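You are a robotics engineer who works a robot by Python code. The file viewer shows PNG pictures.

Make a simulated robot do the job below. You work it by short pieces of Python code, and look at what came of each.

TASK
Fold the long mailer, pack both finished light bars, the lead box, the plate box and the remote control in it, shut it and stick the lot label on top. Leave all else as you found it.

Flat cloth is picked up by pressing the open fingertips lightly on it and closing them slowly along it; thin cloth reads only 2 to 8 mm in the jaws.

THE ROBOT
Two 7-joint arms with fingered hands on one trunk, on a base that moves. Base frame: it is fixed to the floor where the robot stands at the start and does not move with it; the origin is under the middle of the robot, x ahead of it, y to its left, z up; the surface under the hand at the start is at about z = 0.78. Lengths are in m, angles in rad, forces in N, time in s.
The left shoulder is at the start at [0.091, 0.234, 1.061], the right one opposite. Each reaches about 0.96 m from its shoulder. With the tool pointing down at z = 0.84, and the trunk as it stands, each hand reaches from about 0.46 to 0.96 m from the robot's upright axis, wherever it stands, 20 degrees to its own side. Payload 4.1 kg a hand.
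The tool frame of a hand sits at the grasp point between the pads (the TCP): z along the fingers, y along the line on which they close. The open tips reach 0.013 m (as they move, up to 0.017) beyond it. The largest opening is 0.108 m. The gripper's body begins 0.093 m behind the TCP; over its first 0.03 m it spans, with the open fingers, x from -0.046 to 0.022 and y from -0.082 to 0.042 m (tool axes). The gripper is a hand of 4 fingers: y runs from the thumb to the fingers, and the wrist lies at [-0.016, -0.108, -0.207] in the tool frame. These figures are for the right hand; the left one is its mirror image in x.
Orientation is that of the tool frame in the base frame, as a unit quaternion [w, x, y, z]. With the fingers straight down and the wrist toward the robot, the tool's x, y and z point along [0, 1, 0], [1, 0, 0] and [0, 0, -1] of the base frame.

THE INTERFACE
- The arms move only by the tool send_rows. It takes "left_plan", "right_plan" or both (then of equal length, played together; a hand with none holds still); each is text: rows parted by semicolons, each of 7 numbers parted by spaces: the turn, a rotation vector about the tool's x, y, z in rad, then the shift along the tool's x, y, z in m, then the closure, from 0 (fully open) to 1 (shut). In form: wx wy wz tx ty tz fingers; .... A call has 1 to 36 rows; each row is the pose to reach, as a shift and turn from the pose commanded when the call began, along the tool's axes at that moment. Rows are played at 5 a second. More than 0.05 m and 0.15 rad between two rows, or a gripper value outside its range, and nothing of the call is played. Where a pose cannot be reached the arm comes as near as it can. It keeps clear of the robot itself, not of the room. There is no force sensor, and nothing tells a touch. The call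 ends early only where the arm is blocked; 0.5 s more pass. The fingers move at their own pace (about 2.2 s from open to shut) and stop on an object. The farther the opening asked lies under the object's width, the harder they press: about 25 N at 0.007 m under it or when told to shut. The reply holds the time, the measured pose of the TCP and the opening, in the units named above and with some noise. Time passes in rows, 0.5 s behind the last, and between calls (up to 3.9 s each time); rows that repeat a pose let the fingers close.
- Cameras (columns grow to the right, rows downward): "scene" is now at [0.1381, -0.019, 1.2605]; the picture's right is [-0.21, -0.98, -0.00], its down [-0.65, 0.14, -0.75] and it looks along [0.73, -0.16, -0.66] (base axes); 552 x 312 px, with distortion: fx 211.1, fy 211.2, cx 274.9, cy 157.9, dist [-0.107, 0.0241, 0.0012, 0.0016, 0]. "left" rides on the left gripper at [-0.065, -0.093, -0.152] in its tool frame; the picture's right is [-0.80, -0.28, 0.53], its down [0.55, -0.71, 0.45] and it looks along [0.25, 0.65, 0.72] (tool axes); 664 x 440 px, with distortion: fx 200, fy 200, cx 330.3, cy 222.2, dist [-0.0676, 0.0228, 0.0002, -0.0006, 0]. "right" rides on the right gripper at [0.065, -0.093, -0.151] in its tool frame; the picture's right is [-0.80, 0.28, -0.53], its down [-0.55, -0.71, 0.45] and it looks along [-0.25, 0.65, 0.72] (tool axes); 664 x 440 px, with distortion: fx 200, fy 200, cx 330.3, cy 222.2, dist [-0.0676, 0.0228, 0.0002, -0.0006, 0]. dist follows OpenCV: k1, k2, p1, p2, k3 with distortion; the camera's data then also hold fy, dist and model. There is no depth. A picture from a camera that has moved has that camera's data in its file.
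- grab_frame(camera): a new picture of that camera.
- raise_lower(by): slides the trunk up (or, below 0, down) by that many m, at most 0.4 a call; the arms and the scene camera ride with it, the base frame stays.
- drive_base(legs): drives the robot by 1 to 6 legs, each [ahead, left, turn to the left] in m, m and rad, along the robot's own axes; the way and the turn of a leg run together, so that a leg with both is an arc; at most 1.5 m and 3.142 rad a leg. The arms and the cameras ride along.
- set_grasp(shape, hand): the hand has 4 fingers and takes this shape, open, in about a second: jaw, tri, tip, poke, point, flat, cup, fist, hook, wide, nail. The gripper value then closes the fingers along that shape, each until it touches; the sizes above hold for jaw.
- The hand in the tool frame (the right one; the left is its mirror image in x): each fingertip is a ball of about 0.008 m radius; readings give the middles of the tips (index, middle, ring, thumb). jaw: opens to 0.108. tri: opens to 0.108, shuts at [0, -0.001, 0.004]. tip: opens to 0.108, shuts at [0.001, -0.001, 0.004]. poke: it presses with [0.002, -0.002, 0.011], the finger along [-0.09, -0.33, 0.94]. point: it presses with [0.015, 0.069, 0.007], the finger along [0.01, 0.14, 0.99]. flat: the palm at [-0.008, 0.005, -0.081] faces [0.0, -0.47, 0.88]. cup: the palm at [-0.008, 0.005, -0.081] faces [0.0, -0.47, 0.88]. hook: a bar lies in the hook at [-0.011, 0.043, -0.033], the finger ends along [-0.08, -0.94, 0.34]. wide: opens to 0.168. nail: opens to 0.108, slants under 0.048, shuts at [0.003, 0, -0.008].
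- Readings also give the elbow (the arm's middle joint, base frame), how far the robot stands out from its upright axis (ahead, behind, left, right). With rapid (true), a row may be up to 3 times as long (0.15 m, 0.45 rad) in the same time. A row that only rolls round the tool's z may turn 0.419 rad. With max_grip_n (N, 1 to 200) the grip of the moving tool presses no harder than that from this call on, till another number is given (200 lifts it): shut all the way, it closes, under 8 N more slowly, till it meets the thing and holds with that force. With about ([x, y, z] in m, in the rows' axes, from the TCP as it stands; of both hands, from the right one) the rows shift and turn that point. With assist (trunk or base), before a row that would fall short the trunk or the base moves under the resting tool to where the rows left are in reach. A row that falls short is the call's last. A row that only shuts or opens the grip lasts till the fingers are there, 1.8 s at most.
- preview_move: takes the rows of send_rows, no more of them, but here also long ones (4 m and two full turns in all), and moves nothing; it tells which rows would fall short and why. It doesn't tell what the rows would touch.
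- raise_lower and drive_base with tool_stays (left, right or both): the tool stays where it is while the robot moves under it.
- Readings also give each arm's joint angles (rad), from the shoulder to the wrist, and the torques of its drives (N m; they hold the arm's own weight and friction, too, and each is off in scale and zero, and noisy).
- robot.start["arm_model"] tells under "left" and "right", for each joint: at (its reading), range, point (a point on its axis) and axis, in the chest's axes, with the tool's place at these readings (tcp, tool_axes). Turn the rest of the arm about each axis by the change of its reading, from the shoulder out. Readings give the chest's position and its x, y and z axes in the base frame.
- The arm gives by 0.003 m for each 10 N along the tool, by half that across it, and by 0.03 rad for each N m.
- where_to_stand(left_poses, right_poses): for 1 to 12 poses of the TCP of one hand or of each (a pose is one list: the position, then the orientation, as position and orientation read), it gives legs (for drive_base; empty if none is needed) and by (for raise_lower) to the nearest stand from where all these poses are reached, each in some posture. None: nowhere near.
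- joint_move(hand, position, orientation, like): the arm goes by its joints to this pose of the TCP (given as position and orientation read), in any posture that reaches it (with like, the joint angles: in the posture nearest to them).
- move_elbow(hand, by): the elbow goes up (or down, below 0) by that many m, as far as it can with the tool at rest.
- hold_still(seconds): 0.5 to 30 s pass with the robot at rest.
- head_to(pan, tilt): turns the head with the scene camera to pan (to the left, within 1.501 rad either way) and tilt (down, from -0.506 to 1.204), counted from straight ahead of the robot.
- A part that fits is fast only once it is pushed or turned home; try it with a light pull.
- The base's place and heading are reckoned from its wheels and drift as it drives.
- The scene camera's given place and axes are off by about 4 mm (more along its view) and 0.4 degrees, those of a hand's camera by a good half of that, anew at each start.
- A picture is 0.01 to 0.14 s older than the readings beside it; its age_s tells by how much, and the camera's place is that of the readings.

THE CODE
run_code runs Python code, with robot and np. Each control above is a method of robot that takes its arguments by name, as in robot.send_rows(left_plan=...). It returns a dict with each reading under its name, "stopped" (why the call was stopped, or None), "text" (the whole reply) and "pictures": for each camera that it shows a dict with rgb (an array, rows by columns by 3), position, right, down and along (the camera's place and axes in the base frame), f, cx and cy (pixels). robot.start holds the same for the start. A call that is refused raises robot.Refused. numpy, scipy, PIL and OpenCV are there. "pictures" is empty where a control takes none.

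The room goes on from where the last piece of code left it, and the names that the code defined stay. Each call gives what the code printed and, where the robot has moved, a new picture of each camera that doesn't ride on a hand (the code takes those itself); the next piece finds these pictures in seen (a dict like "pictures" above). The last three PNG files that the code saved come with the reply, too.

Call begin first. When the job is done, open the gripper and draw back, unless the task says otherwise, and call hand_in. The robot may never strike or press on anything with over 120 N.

Request:
begin()

```text
The code runs in /workdir/runs/start0.
time_s: 0.0
left_position: [0.5804, 0.1078, 1.0594]
left_orientation: [-0.001, 0.707, 0.707, 0.0]
left_finger_gap: 0.1077
left_shape: jaw
left_fingertips: [[-0.0091, 0.0609, 0.0042], [0.0103, 0.0623, 0.0044], [0.0284, 0.0619, -0.0004], [0.0069, -0.0606, 0.0024]]
left_joint angles: [1.398, 0.815, -0.665, 2.189, 1.199, -2.016, 1.405]
left_joint torques: [22.31, 5.09, 7.9, -0.35, -1.53, 0.29, 0.1]
left_elbow: [0.432, 0.4071, 1.0777]
right_position: [0.5127, -0.3856, 1.0485]
right_orientation: [-0.001, 0.706, 0.708, -0.001]
right_finger_gap: 0.1078
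right_shape: jaw
right_fingertips: [[0.0094, 0.0608, 0.0042], [-0.0103, 0.0619, 0.004], [-0.0287, 0.0621, -0.0001], [-0.0065, -0.0617, 0.002]]
right_joint angles: [0.721, 1.265, 0.105, 2.306, 1.389, -1.927, 0.888]
right_joint torques: [14.11, 13.21, 6.13, -1.25, -1.09, 0.51, -0.1]
right_elbow: [0.2511, -0.5834, 1.0052]
trunk travel left (down, up): [-0.55, 0.39]
robot x, y, heading: [0.0024, 0.0007, -0.0]
stands out: [0.663, 0.289, 0.486, 0.666]
chest position: [0.0048, -0.0014, 1.0431]
chest axes: [[1.0, 0.0, -0.0038], [0.0, 1.0, 0.0011], [0.0038, -0.0011, 1.0]]
head pan, tilt: [-0.209, 0.719]
at 0 s; pictures: scene
```

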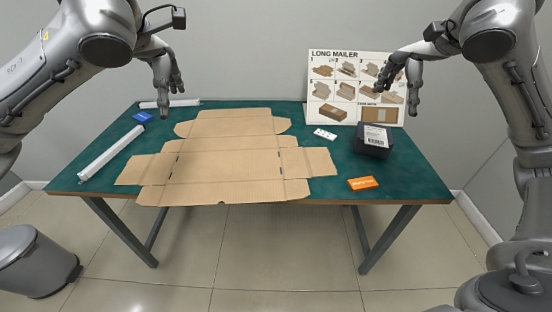

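```python
from PIL import Image
import cv2, json
print(robot.start.keys())
print(json.dumps(robot.start['arm_model'], default=str))
def save(p,name,s=2):
    im=Image.fromarray(p['rgb']); im=im.resize((im.width*s,im.height*s),Image.LANCZOS); im.save(name)
P={}
for c in ['scene','left','right']:
    r=robot.grab_frame(camera=c)
    P[c]=r['pictures'][c]
    print({k:v for k,v in P[c].items() if k!='rgb'})
    save(P[c],c+'.png',3 if c=='scene' else 2)
```

```text
dict_keys(['stopped', 'text', 'time_s', 'left_position', 'left_orientation', 'left_finger_gap', 'left_shape', 'left_fingertips', 'left_joint angles', 'left_joint torques', 'left_elbow', 'right_position', 'right_orientation', 'right_finger_gap', 'right_shape', 'right_fingertips', 'right_joint angles', 'right_joint torques', 'right_elbow', 'trunk travel left (down, up)', 'robot x, y, heading', 'stands out', 'chest position', 'chest axes', 'head pan, tilt', 'pictures', 'arm_model'])
{"left": {"at": [1.39731, 0.81542, -0.66445, 2.18794, 1.19939, -2.01533, 1.40499], "range": [[-1.15192, 2.96706], [-0.40143, 2.56563], [-2.56563, 2.56563], [0.03491, 2.51327], [-2.86234, 2.86234], [-2.00713, 2.00713], [-3.00197, 3.00197]], "point": [[0.0661, 0.1668, 0.0004], [0.0874, 0.2351, 0.0176], [0.1859, 0.2942, 0.0181], [0.4292, 0.4095, 0.0363], [0.4441, 0.3154, 0.092], [0.4632, 0.1265, 0.2282], [0.4965, 0.1264, 0.1845]], "axis": [[0.0011, -0.9557, -0.2945], [0.169, -0.2901, 0.942], [-0.857, -0.5153, -0.0049], [0.279, -0.4559, -0.8452], [0.1426, 0.89, -0.4331], [-0.7837, -0.1657, -0.5987], [-0.6072, 0.0008, 0.7946]], "slides": [false, false, false, false, false, false, false], "tcp": [0.5728, 0.11, 0.022], "tool_axes": [[0.0, 1.0, -0.001], [1.0, 0.0, 0.0067], [0.0067, -0.001, -1.0]]}, "right": {"at": [0.72047, 1.26554, 0.10402, 2.30575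, 1.38963, -1.92632, 0.88837], "range": [[-1.15192, 2.96706], [-0.40143, 2.56563], [-2.56563, 2.56563], [0.03491, 2.51327], [-2.86234, 2.86234], [-2.00713, 2.00713], [-3.00197, 3.00197]], "point": [[0.0661, -0.1646, 0.0007], [0.0804, -0.2365, 0.006], [0.1236, -0.3413, -0.0127], [0.246, -0.5808, -0.0341], [0.2967, -0.5219, 0.0441], [0.395, -0.3995, 0.2174], [0.4284, -0.3996, 0.1736]], "axis": [[-0.0011, -0.955, 0.2965], [-0.7491, -0.1956, -0.6329], [0.376, -0.9122, -0.163], [-0.6203, -0.3784, 0.6871], [0.2587, 0.7282, 0.6346], [0.6167, -0.6302, 0.4718], [0.6069, -0.0011, -0.7947]], "slides": [false, false, false, false, false, false, false], "tcp": [0.5045, -0.3836, 0.0111], "tool_axes": [[0.0001, 1.0, -0.0013], [1.0, -0.0001, 0.0064], [0.0064, -0.0013, -1.0]]}}
{'position': array([ 0.1381, -0.019 ,  1.2605]), 'right': array([-2.072e-01, -9.783e-01, -3.000e-04]), 'down': array([-0.6473,  0.1373, -0.7498]), 'along': array([ 0.7335, -0.1552, -0.6617]), 'f': 211.1, 'cx': 274.9, 'cy': 157.9, 'fy': 211.2, 'dist': array([-0.107 ,  0.0241,  0.0012,  0.0016,  0.    ]), 'model': 'radial', 'age_s': 0.025}
{'position': array([0.4892, 0.0426, 1.2114]), 'right': array([-0.2833, -0.797 , -0.5335]), 'down': array([-0.7061,  0.5497, -0.4463]), 'along': array([ 0.649 ,  0.2502, -0.7184]), 'f': 200.0, 'cx': 330.3, 'cy': 222.2, 'fy': 200.0, 'dist': array([-0.0676,  0.0228,  0.0002, -0.0006,  0.    ]), 'model': 'radial', 'age_s': 0.034}
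{'position': array([ 0.419 , -0.3212,  1.2018]), 'right': array([ 0.2842, -0.7987,  0.5304]), 'down': array([-0.7055, -0.5489, -0.4484]), 'along': array([ 0.6493, -0.2468, -0.7194]), 'f': 200.0, 'cx': 330.3, 'cy': 222.2, 'fy': 200.0, 'dist': array([-0.0676,  0.0228,  0.0002, -0.0006,  0.    ]), 'model': 'radial', 'age_s': 0.034}
at 0 s; pictures: scene.png, left.png, right.png
```

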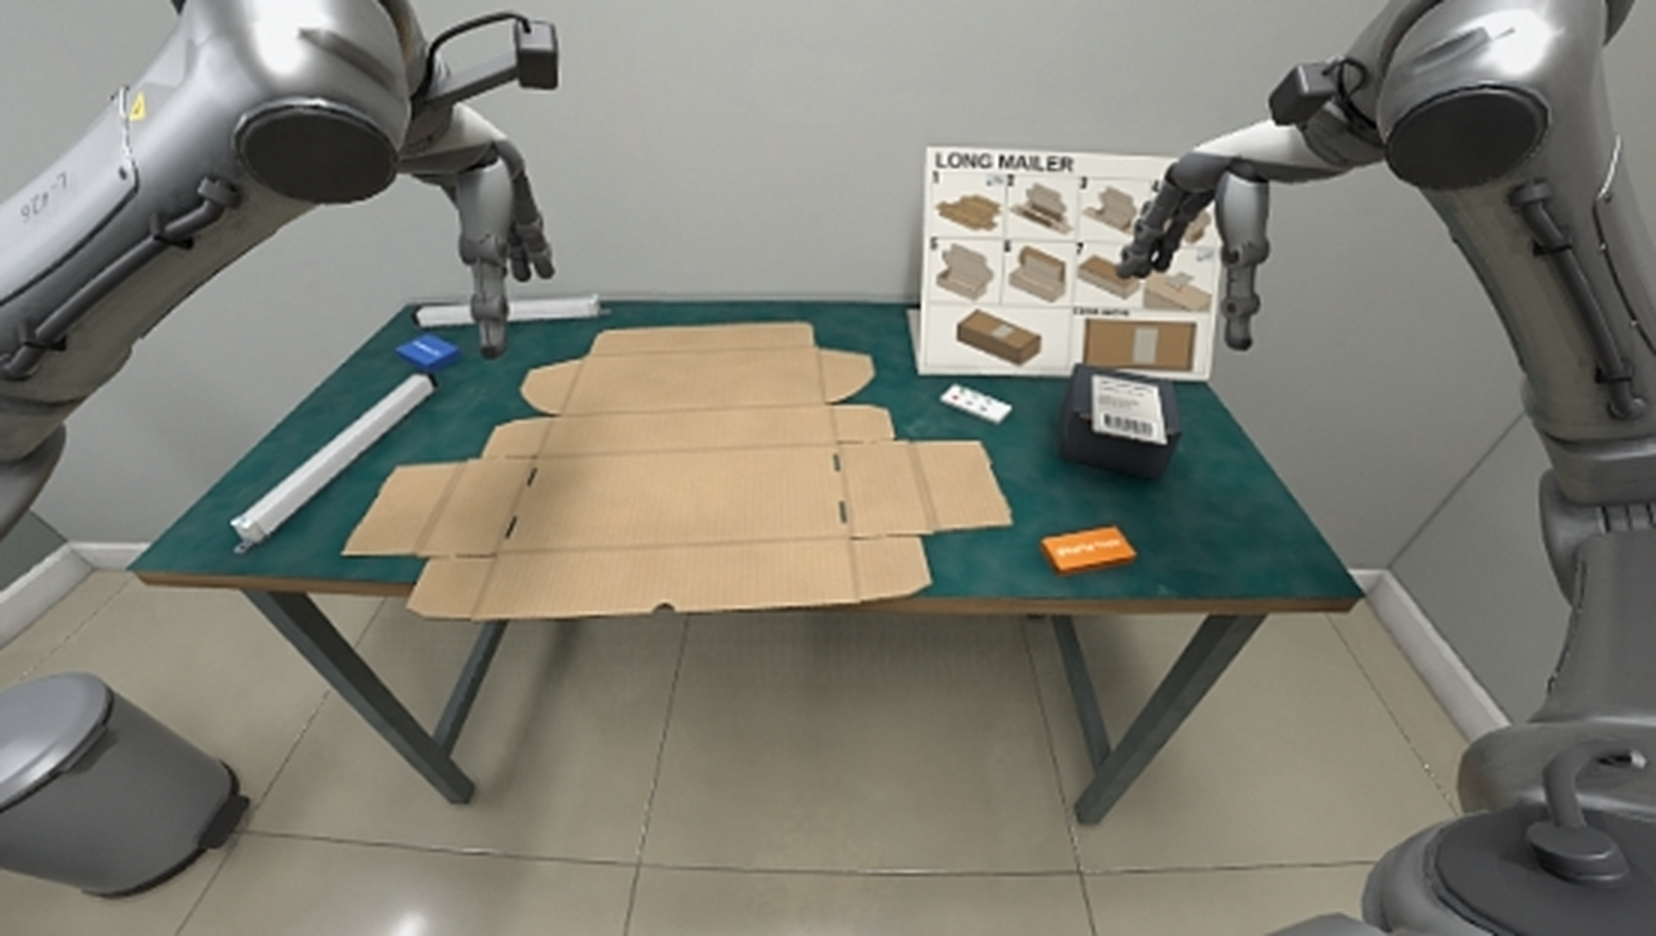

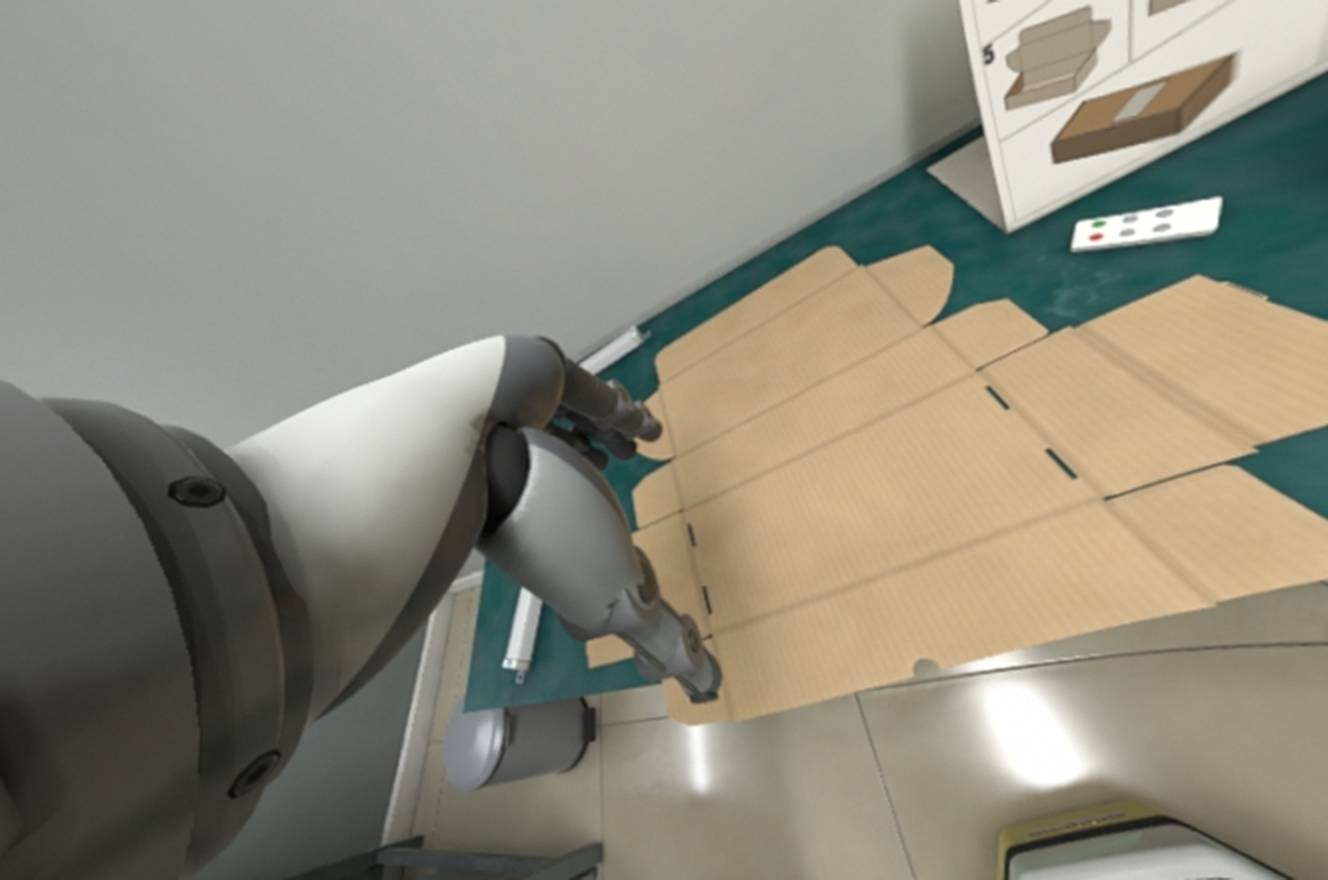

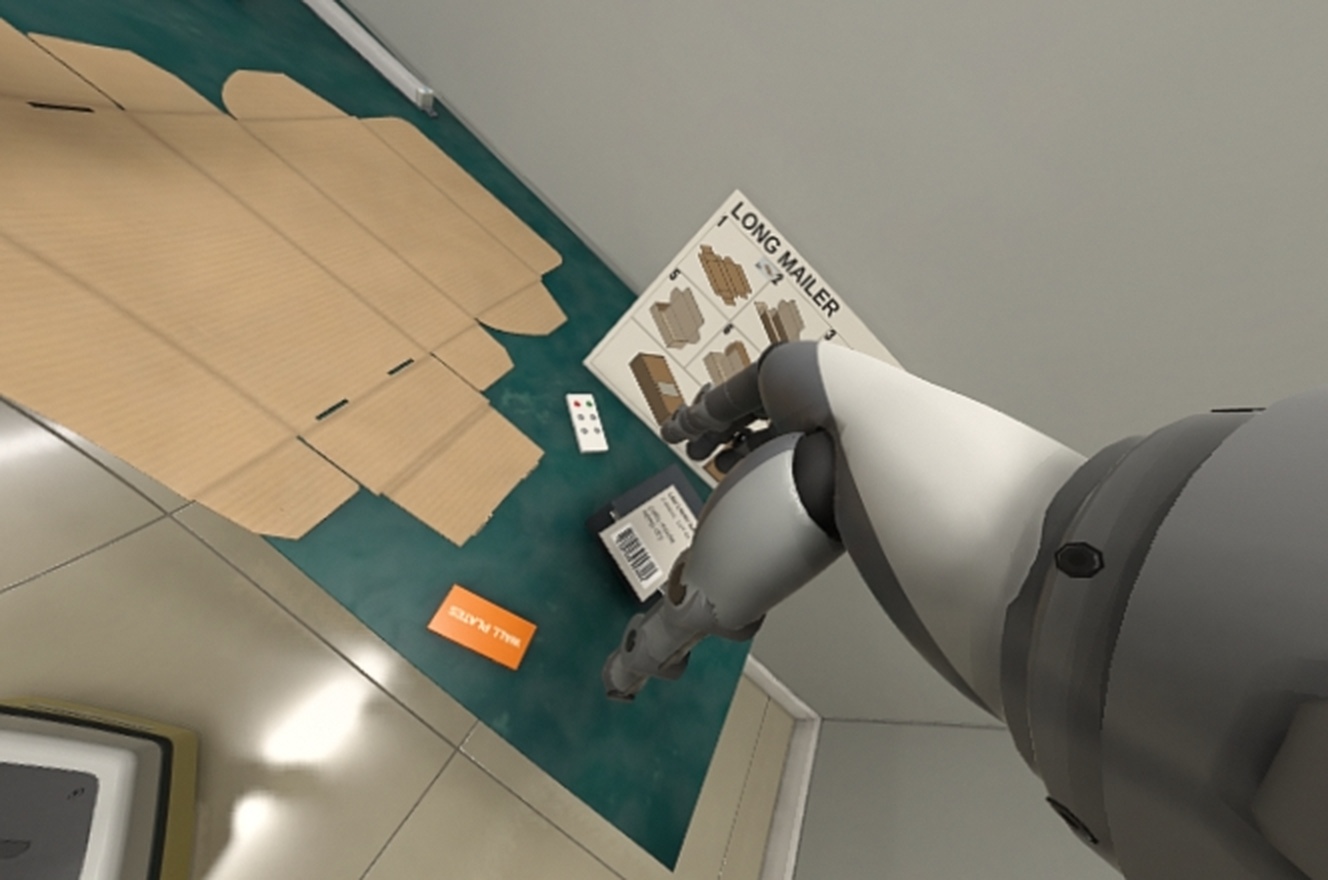

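```python
from scipy.spatial.transform import Rotation as Rot, Slerp
from PIL import ImageDraw
np.set_printoptions(precision=4,suppress=True,linewidth=160)
def Kof(p): return np.array([[p['f'],0,p['cx']],[0,p.get('fy',p['f']),p['cy']],[0,0,1.]])
def Rc(p):
    M=np.array([p['right'],p['down'],p['along']],float).T
    u,s,vt=np.linalg.svd(M); return u@vt
def ray(p,u,v):
    n=cv2.undistortPointsIter(np.array([[[u,v]]],float),Kof(p),np.array(p['dist'],float),None,None,(3,100,1e-9))[0,0]
    d=Rc(p)@np.array([n[0],n[1],1.]); return np.array(p['position'],float),d/np.linalg.norm(d)
def onz(p,u,v,z=0.78):
    o,d=ray(p,u,v); return o+d*(z-o[2])/d[2]
def onplane(p,u,v,p0,n):
    o,d=ray(p,u,v); n=np.array(n,float); return o+d*((np.array(p0)-o)@n)/(d@n)
def proj(p,X):
    X=np.atleast_2d(np.array(X,float)); c=(X-p['position'])@Rc(p)
    z=np.where(c[:,2]>1e-3,c[:,2],np.nan)
    x=c[:,0]/z;y=c[:,1]/z;r2=x*x+y*y;k1,k2,p1,p2,k3=p['dist']
    f=1+k1*r2+k2*r2*r2+k3*r2**3
    xd=x*f+2*p1*x*y+p2*(r2+2*x*x); yd=y*f+p1*(r2+2*y*y)+2*p2*x*y
    return np.stack([p['f']*xd+p['cx'],p.get('fy',p['f'])*yd+p['cy']],1)
def tri(obs):
    A=np.zeros((3,3));b=np.zeros(3);rs=[]
    for p,u,v in obs:
        o,d=ray(p,u,v);M=np.eye(3)-np.outer(d,d);A+=M;b+=M@o;rs.append((o,M))
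    X=np.linalg.solve(A,b); return X,[float(np.linalg.norm(M@(X-o))) for o,M in rs]
def ortho(p,name,x0,x1,y0,y1,z=0.78,res=0.001,grid=0.05):
    # image: up = +x, right = -y
    xs=np.arange(x1,x0,-res); ys=np.arange(y1,y0,-res)
    Y,X=np.meshgrid(ys,xs); uv=proj(p,np.stack([X.ravel(),Y.ravel(),np.full(X.size,z)],1))
    uv=np.nan_to_num(uv,nan=-10).astype(np.float32)
    im=cv2.remap(p['rgb'],uv[:,0].reshape(X.shape),uv[:,1].reshape(X.shape),cv2.INTER_CUBIC)
    im=Image.fromarray(im); d=ImageDraw.Draw(im,'RGBA')
    if grid:
        for x in np.arange(np.ceil(x0/grid)*grid,x1,grid):
            d.line([(0,(x1-x)/res),(im.width,(x1-x)/res)],fill=(255,255,0,70)); d.text((2,(x1-x)/res),'%.2f'%x,fill=(255,0,0,255))
        for y in np.arange(np.ceil(y0/grid)*grid,y1,grid):
            d.line([((y1-y)/res,0),((y1-y)/res,im.height)],fill=(255,255,0,70)); d.text(((y1-y)/res+2,2),'%.2f'%y,fill=(255,0,0,255))
    if name: im.save(name)
    return im
def crop(p,name,u0,v0,u1,v1,s=4):
    im=Image.fromarray(p['rgb']).crop((u0,v0,u1,v1)); im=im.resize((im.width*s,im.height*s),Image.BICUBIC); im.save(name)
# triangulate some features
for nm,l,rr,sc in [('base front right',(1104/2,498/2),(299/2,437/2),(848/3,537/3)),('base back right',(978/2,370/2),(432/2,353/2),(836/3,443/3)),('lid front right',(863/2,265/2),(542/2,276/2),(818/3,348/3))]:
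    print(nm,tri([(P['left'],*l),(P['right'],*rr)]),tri([(P['left'],*l),(P['right'],*rr),(P['scene'],*sc)]))
ortho(P['scene'],'o_scene.png',0.3,1.2,-0.8,0.8)
ortho(P['left'],'o_left.png',0.3,1.2,-0.8,0.8)
ortho(P['right'],'o_right.png',0.3,1.2,-0.8,0.8)
```

```text
base front right (array([ 0.556 , -0.1421,  0.7819]), [0.00010759976805980797, 0.00010759976805954772]) (array([ 0.5573, -0.1385,  0.7866]), [0.002631064568937862, 0.005487468249407009, 0.007535335997096148])
base back right (array([ 0.7112, -0.1633,  0.7828]), [0.0012869252961607788, 0.0012869252961608911]) (array([ 0.7119, -0.1602,  0.785 ]), [0.0035150418144959655, 0.0037250503420968367, 0.006309584326005209])
lid front right (array([ 0.9367, -0.1835,  0.7875]), [0.0026244134178096973, 0.002624413417809907]) (array([ 0.9383, -0.1817,  0.7863]), [0.0033939885314160684, 0.00302437741839003, 0.003440134117902192])
at 0 s; pictures: o_scene.png, o_left.png, o_right.png
```

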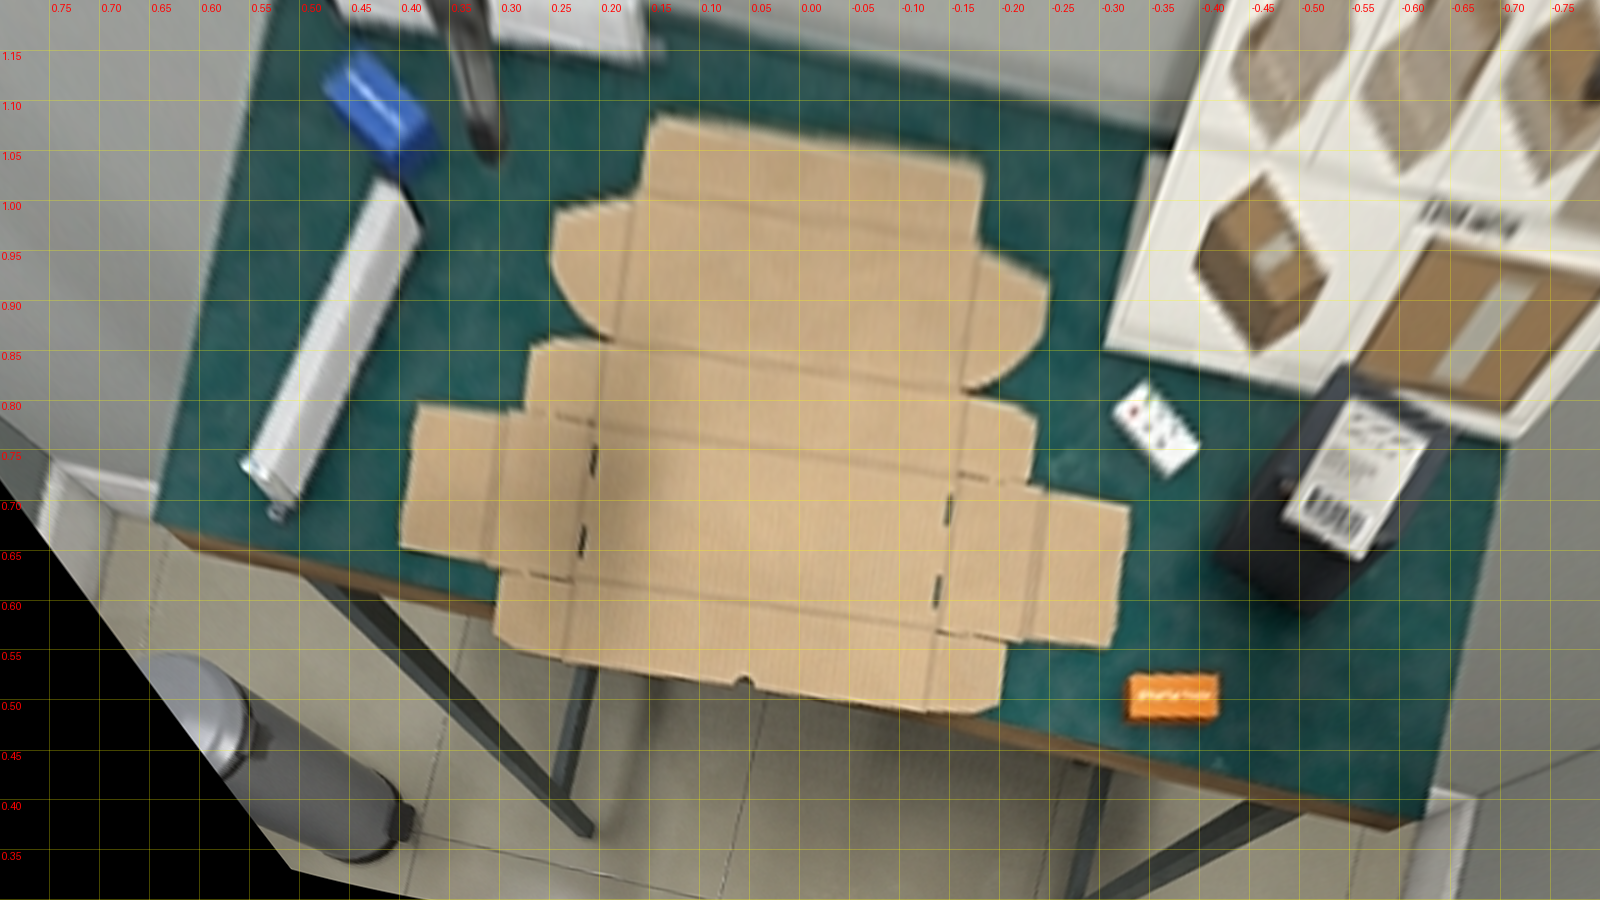

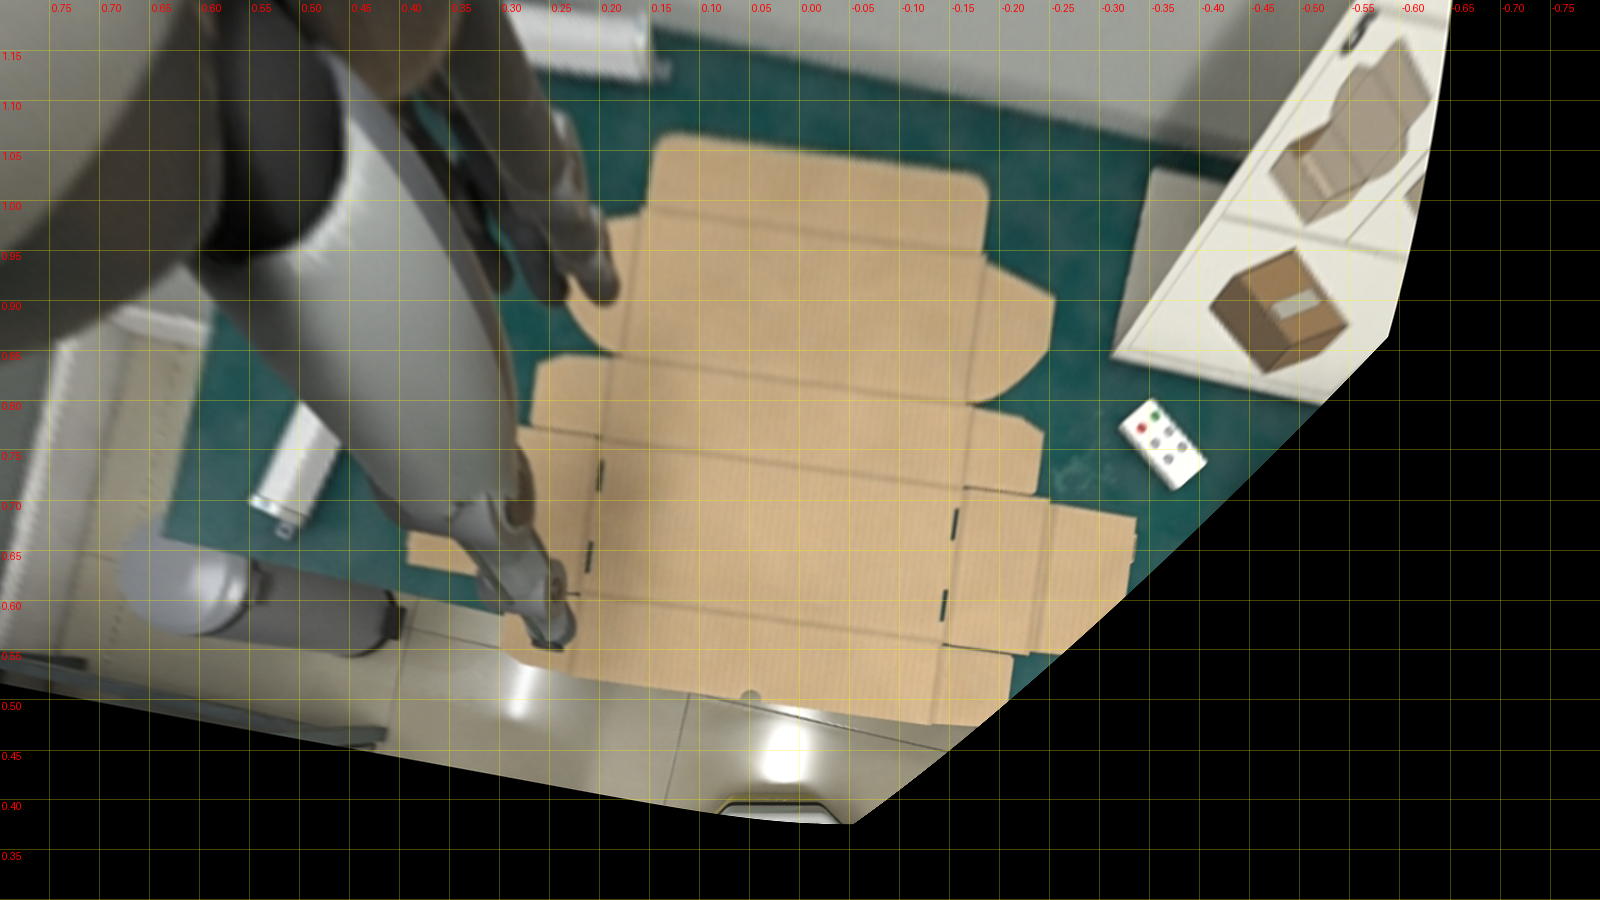

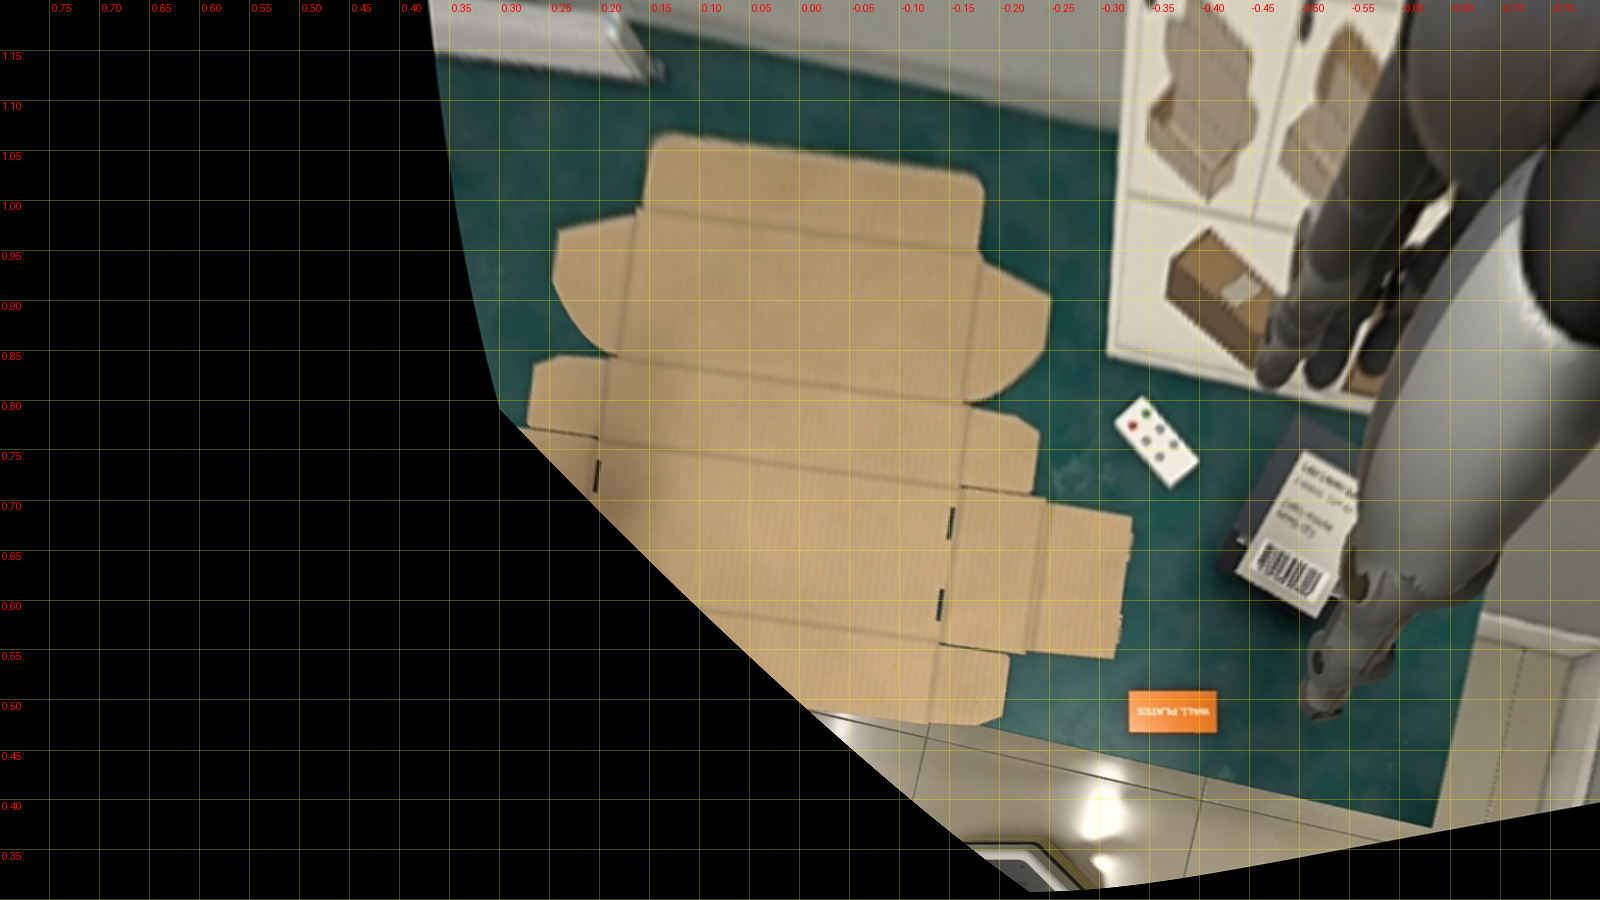

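```python
def q2R(q): return Rot.from_quat([q[1],q[2],q[3],q[0]]).as_matrix()
def R2q(R):
    q=Rot.from_matrix(R).as_quat(); return [float(q[3]),float(q[0]),float(q[1]),float(q[2])]
def Rax(ax,deg): ax=np.array(ax,float); return Rot.from_rotvec(ax/np.linalg.norm(ax)*np.radians(deg)).as_matrix()
def Rz(d): return Rax([0,0,1],d)
def Ry(d): return Rax([0,1,0],d)
def Rx(d): return Rax([1,0,0],d)
RD=np.array([[0,1,0],[1,0,0],[0,0,-1.]]).T
S={'last':robot.start}
CMD={h:[np.array(robot.start[h+'_position'],float),RD.copy(),0.0] for h in ['left','right']}
def meas(h,r=None):
    r=r or S['last']; return np.array(r[h+'_position'],float),q2R(r[h+'_orientation'])
def resync(h):
    p,R=meas(h); CMD[h][0]=p; CMD[h][1]=R
def err(h):
    p,R=meas(h); return p-CMD[h][0], np.degrees(Rot.from_matrix(R@CMD[h][1].T).as_rotvec())
def report(hs=('left','right')):
    r=S['last']
    for h in hs:
        e,a=err(h)
        print(h,'pos',np.array(r[h+'_position']),'err mm',np.round(e*1000,1),'deg',np.round(a,1),'gap',r[h+'_finger_gap'],'q',np.round(r[h+'_joint angles'],2))
    if r.get('stopped'): print('STOPPED',r['stopped'])
def nsteps(a,b,dp,da):
    return max(1,int(np.ceil(np.linalg.norm(b[0]-a[0])/dp-1e-6)),int(np.ceil(Rot.from_matrix(a[1].T@b[1]).magnitude()/da-1e-6)))
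def interp(a,b,n):
    rv=Rot.from_matrix(a[1].T@b[1]).as_rotvec()
    return [(a[0]+(b[0]-a[0])*k/n, a[1]@Rot.from_rotvec(rv*k/n).as_matrix(), a[2]+(b[2]-a[2])*k/n) for k in range(1,n+1)]
def fill(w,prev):
    w=list(w)+[None]*(3-len(w))
    return (prev[0] if w[0] is None else np.array(w[0],float), prev[1] if w[1] is None else w[1], prev[2] if w[2] is None else w[2])
def rows_txt(h,poses):
    p0,R0,_=CMD[h]; out=[]
    for p,R,g in poses:
        rv=Rot.from_matrix(R0.T@R).as_rotvec(); t=R0.T@(p-p0)
        out.append(' '.join('%.5f'%v for v in [*rv,*t,min(1,max(0,g))]))
    return '; '.join(out)
def expand(W,dp,da):
    hs=list(W); n=len(W[hs[0]]); prev={h:tuple(CMD[h]) for h in hs}; out={h:[] for h in hs}
    for i in range(n):
        nx={h:fill(W[h][i],prev[h]) for h in hs}
        k=max(nsteps(prev[h],nx[h],dp,da) for h in hs)
        for h in hs: out[h]+=interp(prev[h],nx[h],k); prev[h]=nx[h]
    return out
def go(left=None,right=None,dp=0.03,da=0.12,quiet=False,**kw):
    W={h:w for h,w in (('left',left),('right',right)) if w is not None}
    out=expand(W,dp,da); hs=list(W); N=len(out[hs[0]])
    for i in range(0,N,36):
        a={h+'_plan':rows_txt(h,out[h][i:i+36]) for h in hs}
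        r=robot.send_rows(**a,**kw); S['last']=r
        for h in hs: CMD[h]=list(out[h][min(N,i+36)-1])
        if r['stopped']:
            print('STOP text:',r['text']); report(hs)
            for h in hs: resync(h)
            return False
    if not quiet: report(hs)
    return True
def preview(left=None,right=None,dp=0.05,da=0.15):
    W={h:w for h,w in (('left',left),('right',right)) if w is not None}
    out=expand(W,dp,da)
    r=robot.preview_move(**{h+'_plan':rows_txt(h,out[h][:36]) for h in W}); return r
def snap(c,name=None,s=2):
    r=robot.grab_frame(camera=c); p=r['pictures'][c]; P[c]=p
    if 'left_position' in r: S['last']=r
    if name: save(p,name,s)
    return p
Rt=Rz(-35)@Ry(-25)@RD
r=preview(right=[([0.66,-0.50,1.03],Rt)]); print(r['text'])
```

```text
every row is in reach
right fingertips at the last pose, as now bent (base frame): [[0.71, -0.525, 1.054], [0.7, -0.541, 1.054], [0.689, -0.554, 1.058], [0.61, -0.474, 1.004]]
at 0 s; pictures: scene
```

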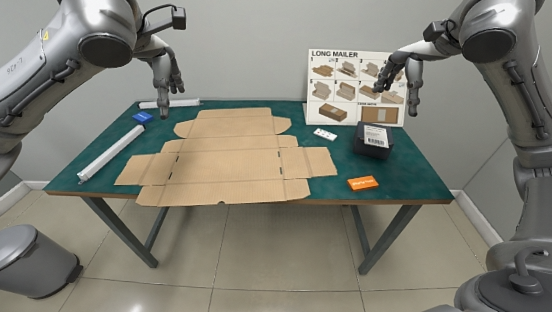

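```python
print(tri([(P['right'],737/2,190/2),(P['scene'],927/3,146/3)]))
print(tri([(P['right'],584/2,362/2),(P['left'],1007/2,233/2)]))
Rt=Rz(-35)@Ry(-20)@RD
go(right=[([0.68,-0.60,1.03],Rt)])
p=snap('right','right.png')
```

```text
(array([ 1.0041, -0.3436,  1.0423]), [0.0019637532439742695, 0.0019637532439742947])
(array([ 0.8427, -0.3091,  0.7825]), [0.0017639628449978618, 0.0017639628449977994])
right pos [ 0.68   -0.5987  1.0313] err mm [0.  1.3 1.3] deg [0.2 0.4 0.1] gap 0.1078 q [ 0.72  1.31 -0.26  1.76  0.65 -1.48  0.96]
at 3 s; pictures: scene, right.png
```

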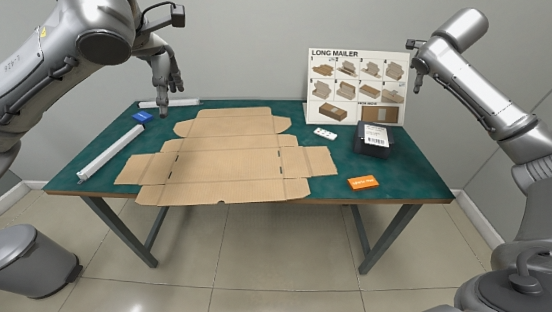

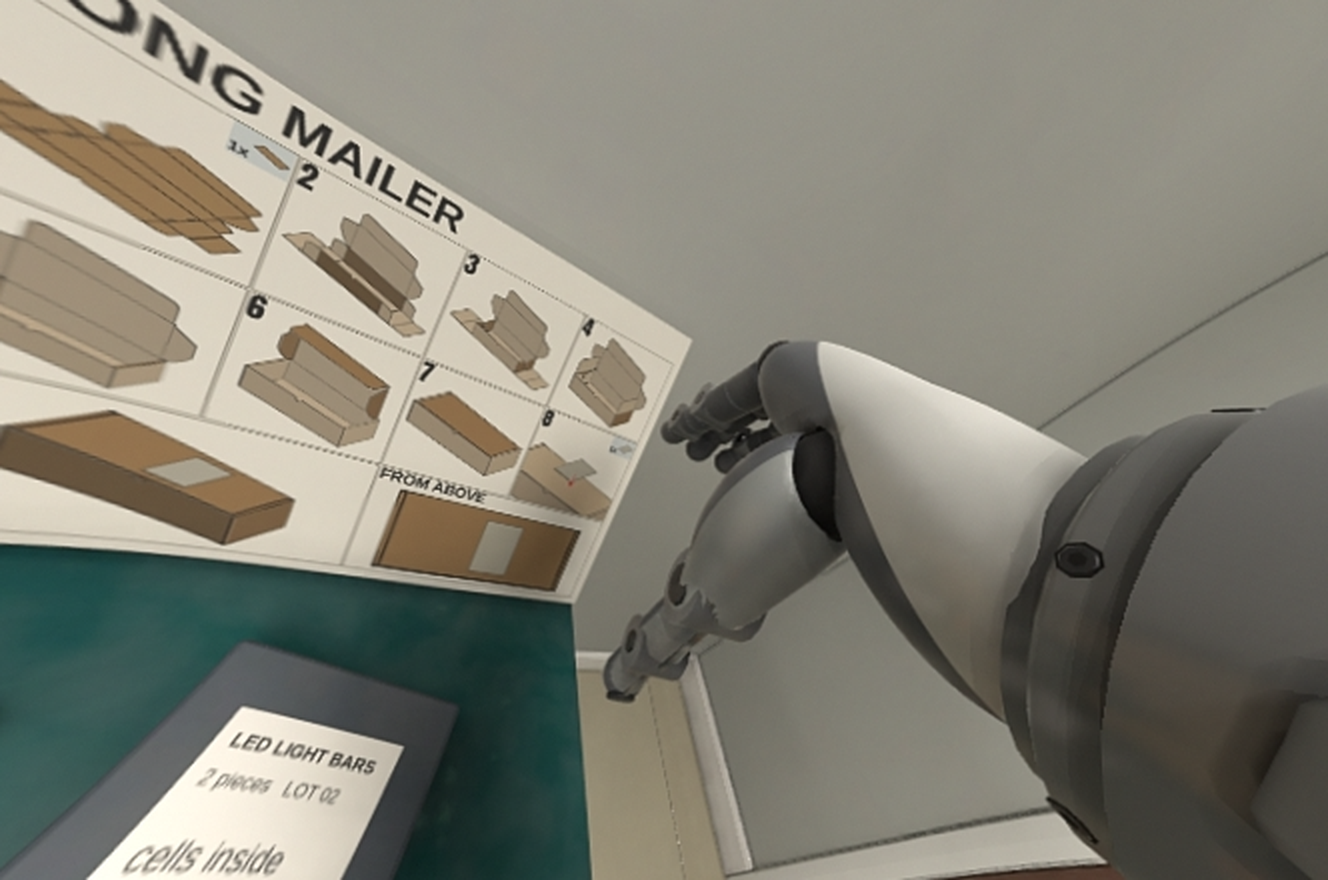

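```python
def rect(p,name,O,U,V,u0,u1,v0,v1,res):
    us=np.arange(u0,u1,res); vs=np.arange(v1,v0,-res)
    UU,VV=np.meshgrid(us,vs); X=np.array(O)+UU.reshape(-1,1)*np.array(U)+VV.reshape(-1,1)*np.array(V)
    uv=np.nan_to_num(proj(p,X),nan=-10).astype(np.float32)
    im=Image.fromarray(cv2.remap(p['rgb'],uv[:,0].reshape(UU.shape),uv[:,1].reshape(UU.shape),cv2.INTER_CUBIC))
    if name: im.save(name)
    return im
O=np.array([0.8427,-0.3091,0.7825]); V=np.array([1.0041,-0.3436,1.0423])-O; V/=np.linalg.norm(V)
U=onz(P['right'],571/2,603/2,0.7825)-O; print(U,np.linalg.norm(U)); U/=np.linalg.norm(U)
Rt=Rz(-25)@Ry(-10)@RD
go(right=[([0.80,-0.66,1.02],Rt)])
p=snap('right','right.png')
rect(p,'pl1.png',O,U,V,-0.01,0.43,-0.01,0.32,0.0003)
```

```text
[-0.0949 -0.4066  0.    ] 0.4175732311817972
right pos [ 0.7989 -0.6591  1.0221] err mm [-1.1  0.9  2.1] deg [-0.1  0.  -0.3] gap 0.1078 q [ 1.24  1.07 -0.5   0.86  0.83 -1.24  0.35]
at 5 s; pictures: scene, right.png, pl1.png
```

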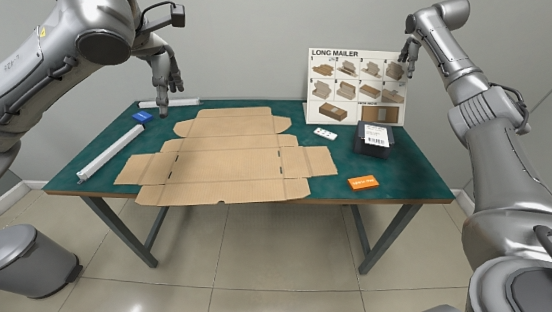

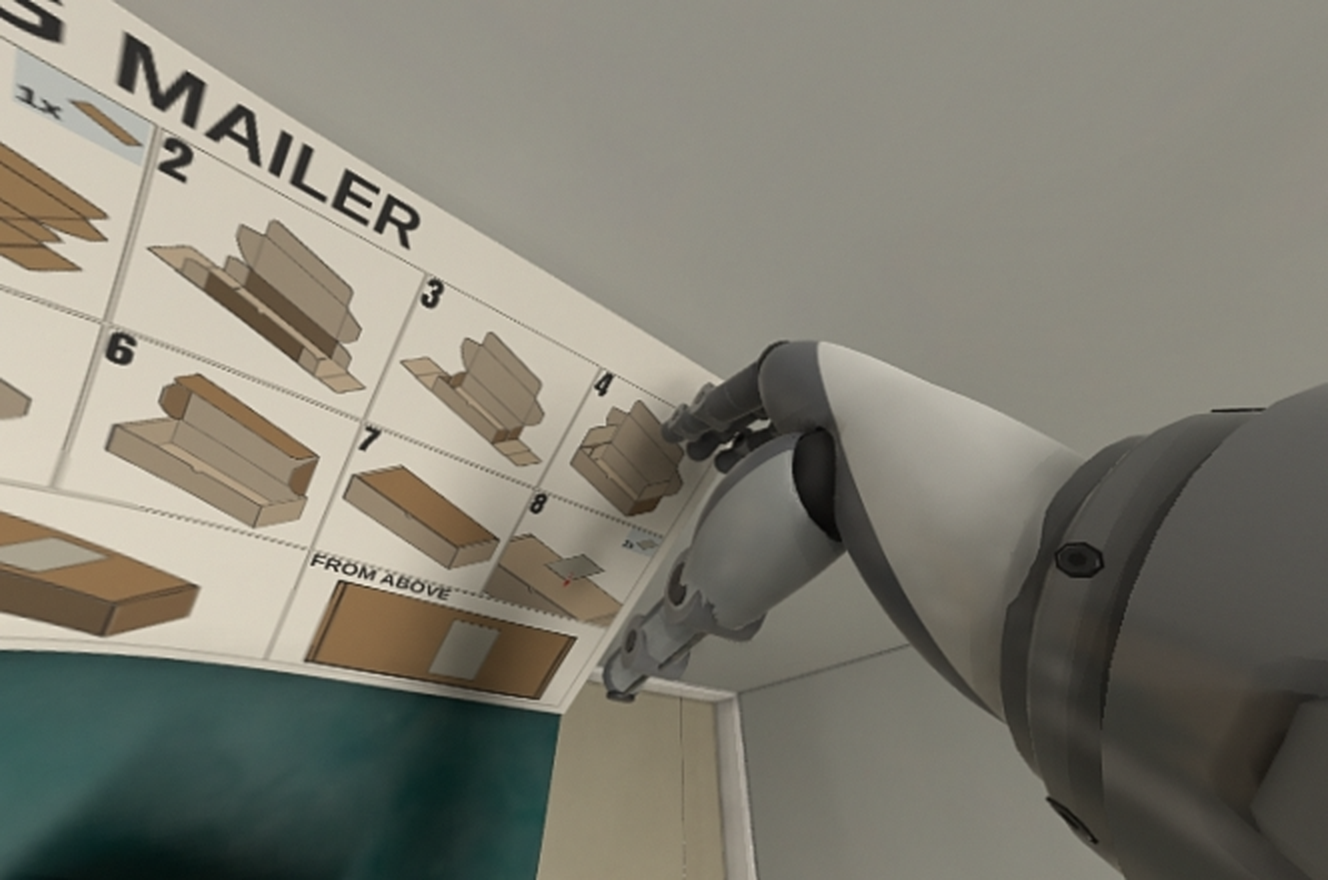

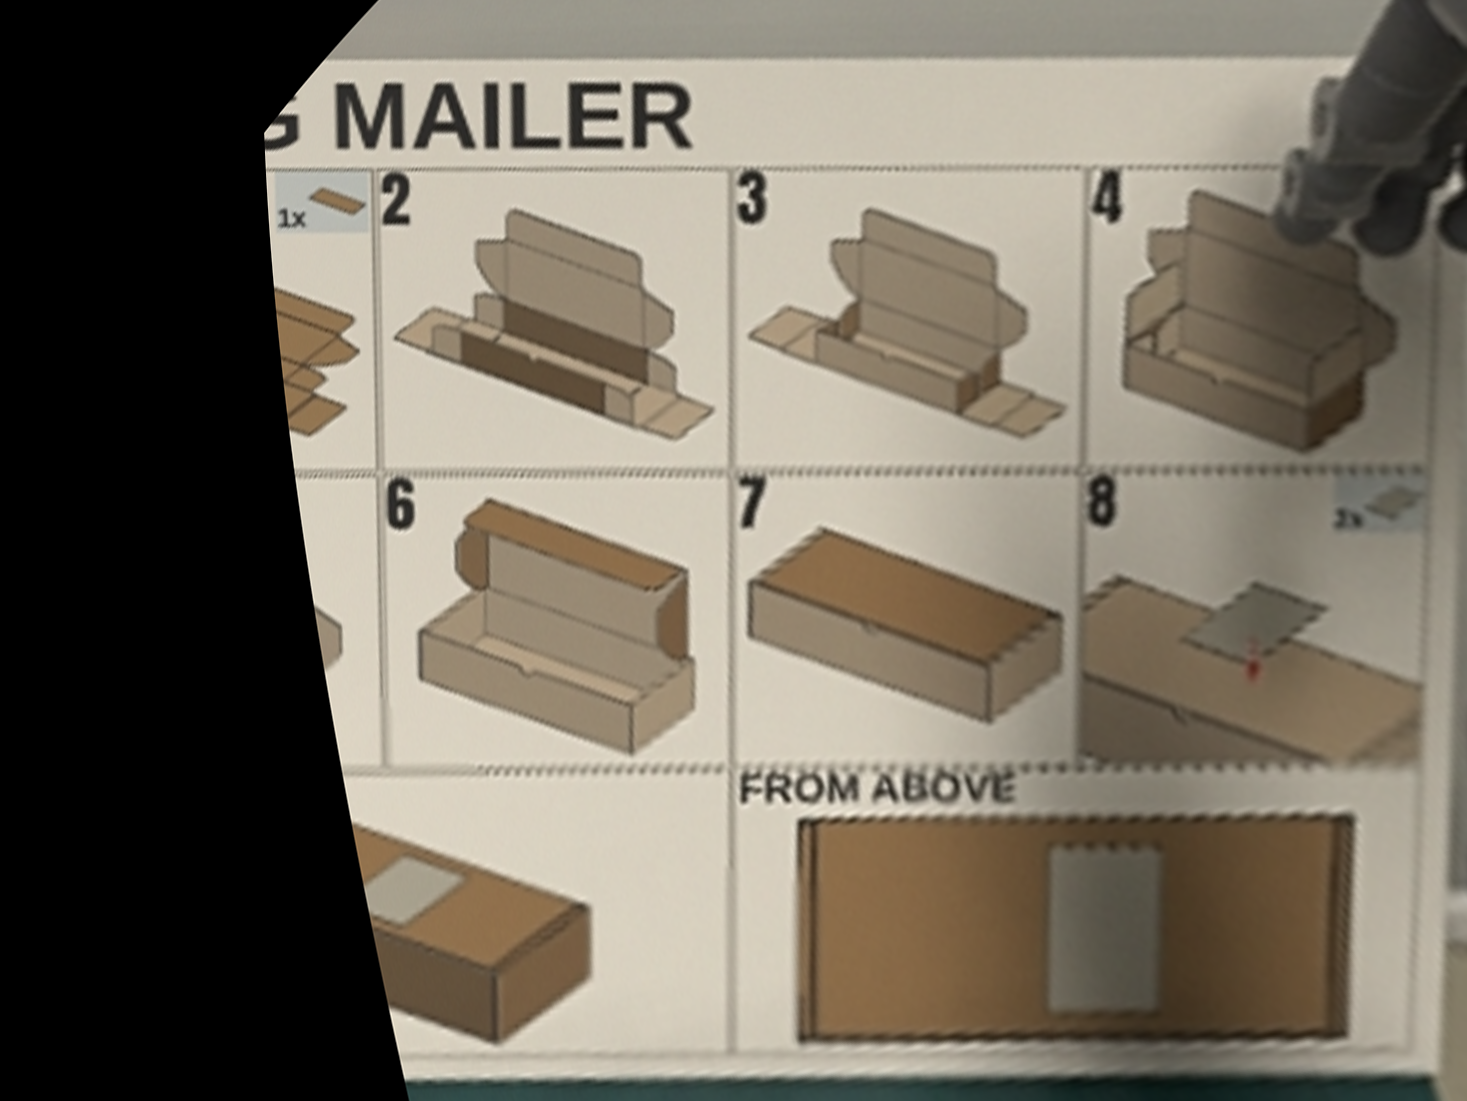

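```python
go(right=[([0.62,-0.58,1.08],Rz(-20)@RD),([0.52,-0.58,1.0],Rz(-20)@RD)], left=[([0.62,0.3,1.06],RD),([0.72,0.5,0.98],RD)])
pr1=snap('right','right.png'); pl1=snap('left','left.png')
```

```text
left pos [0.7201 0.5018 0.9827] err mm [0.1 1.8 2.7] deg [0.2 0.2 0. ] gap 0.1077 q [ 1.11  1.35 -0.74  1.54  1.34 -1.27  0.44]
right pos [ 0.5175 -0.5798  1.0029] err mm [-2.5  0.2  2.9] deg [0.  0.2 0. ] gap 0.1078 q [ 0.21  1.44  0.35  2.02  1.22 -1.66  0.73]
at 9 s; pictures: scene, right.png, left.png
```

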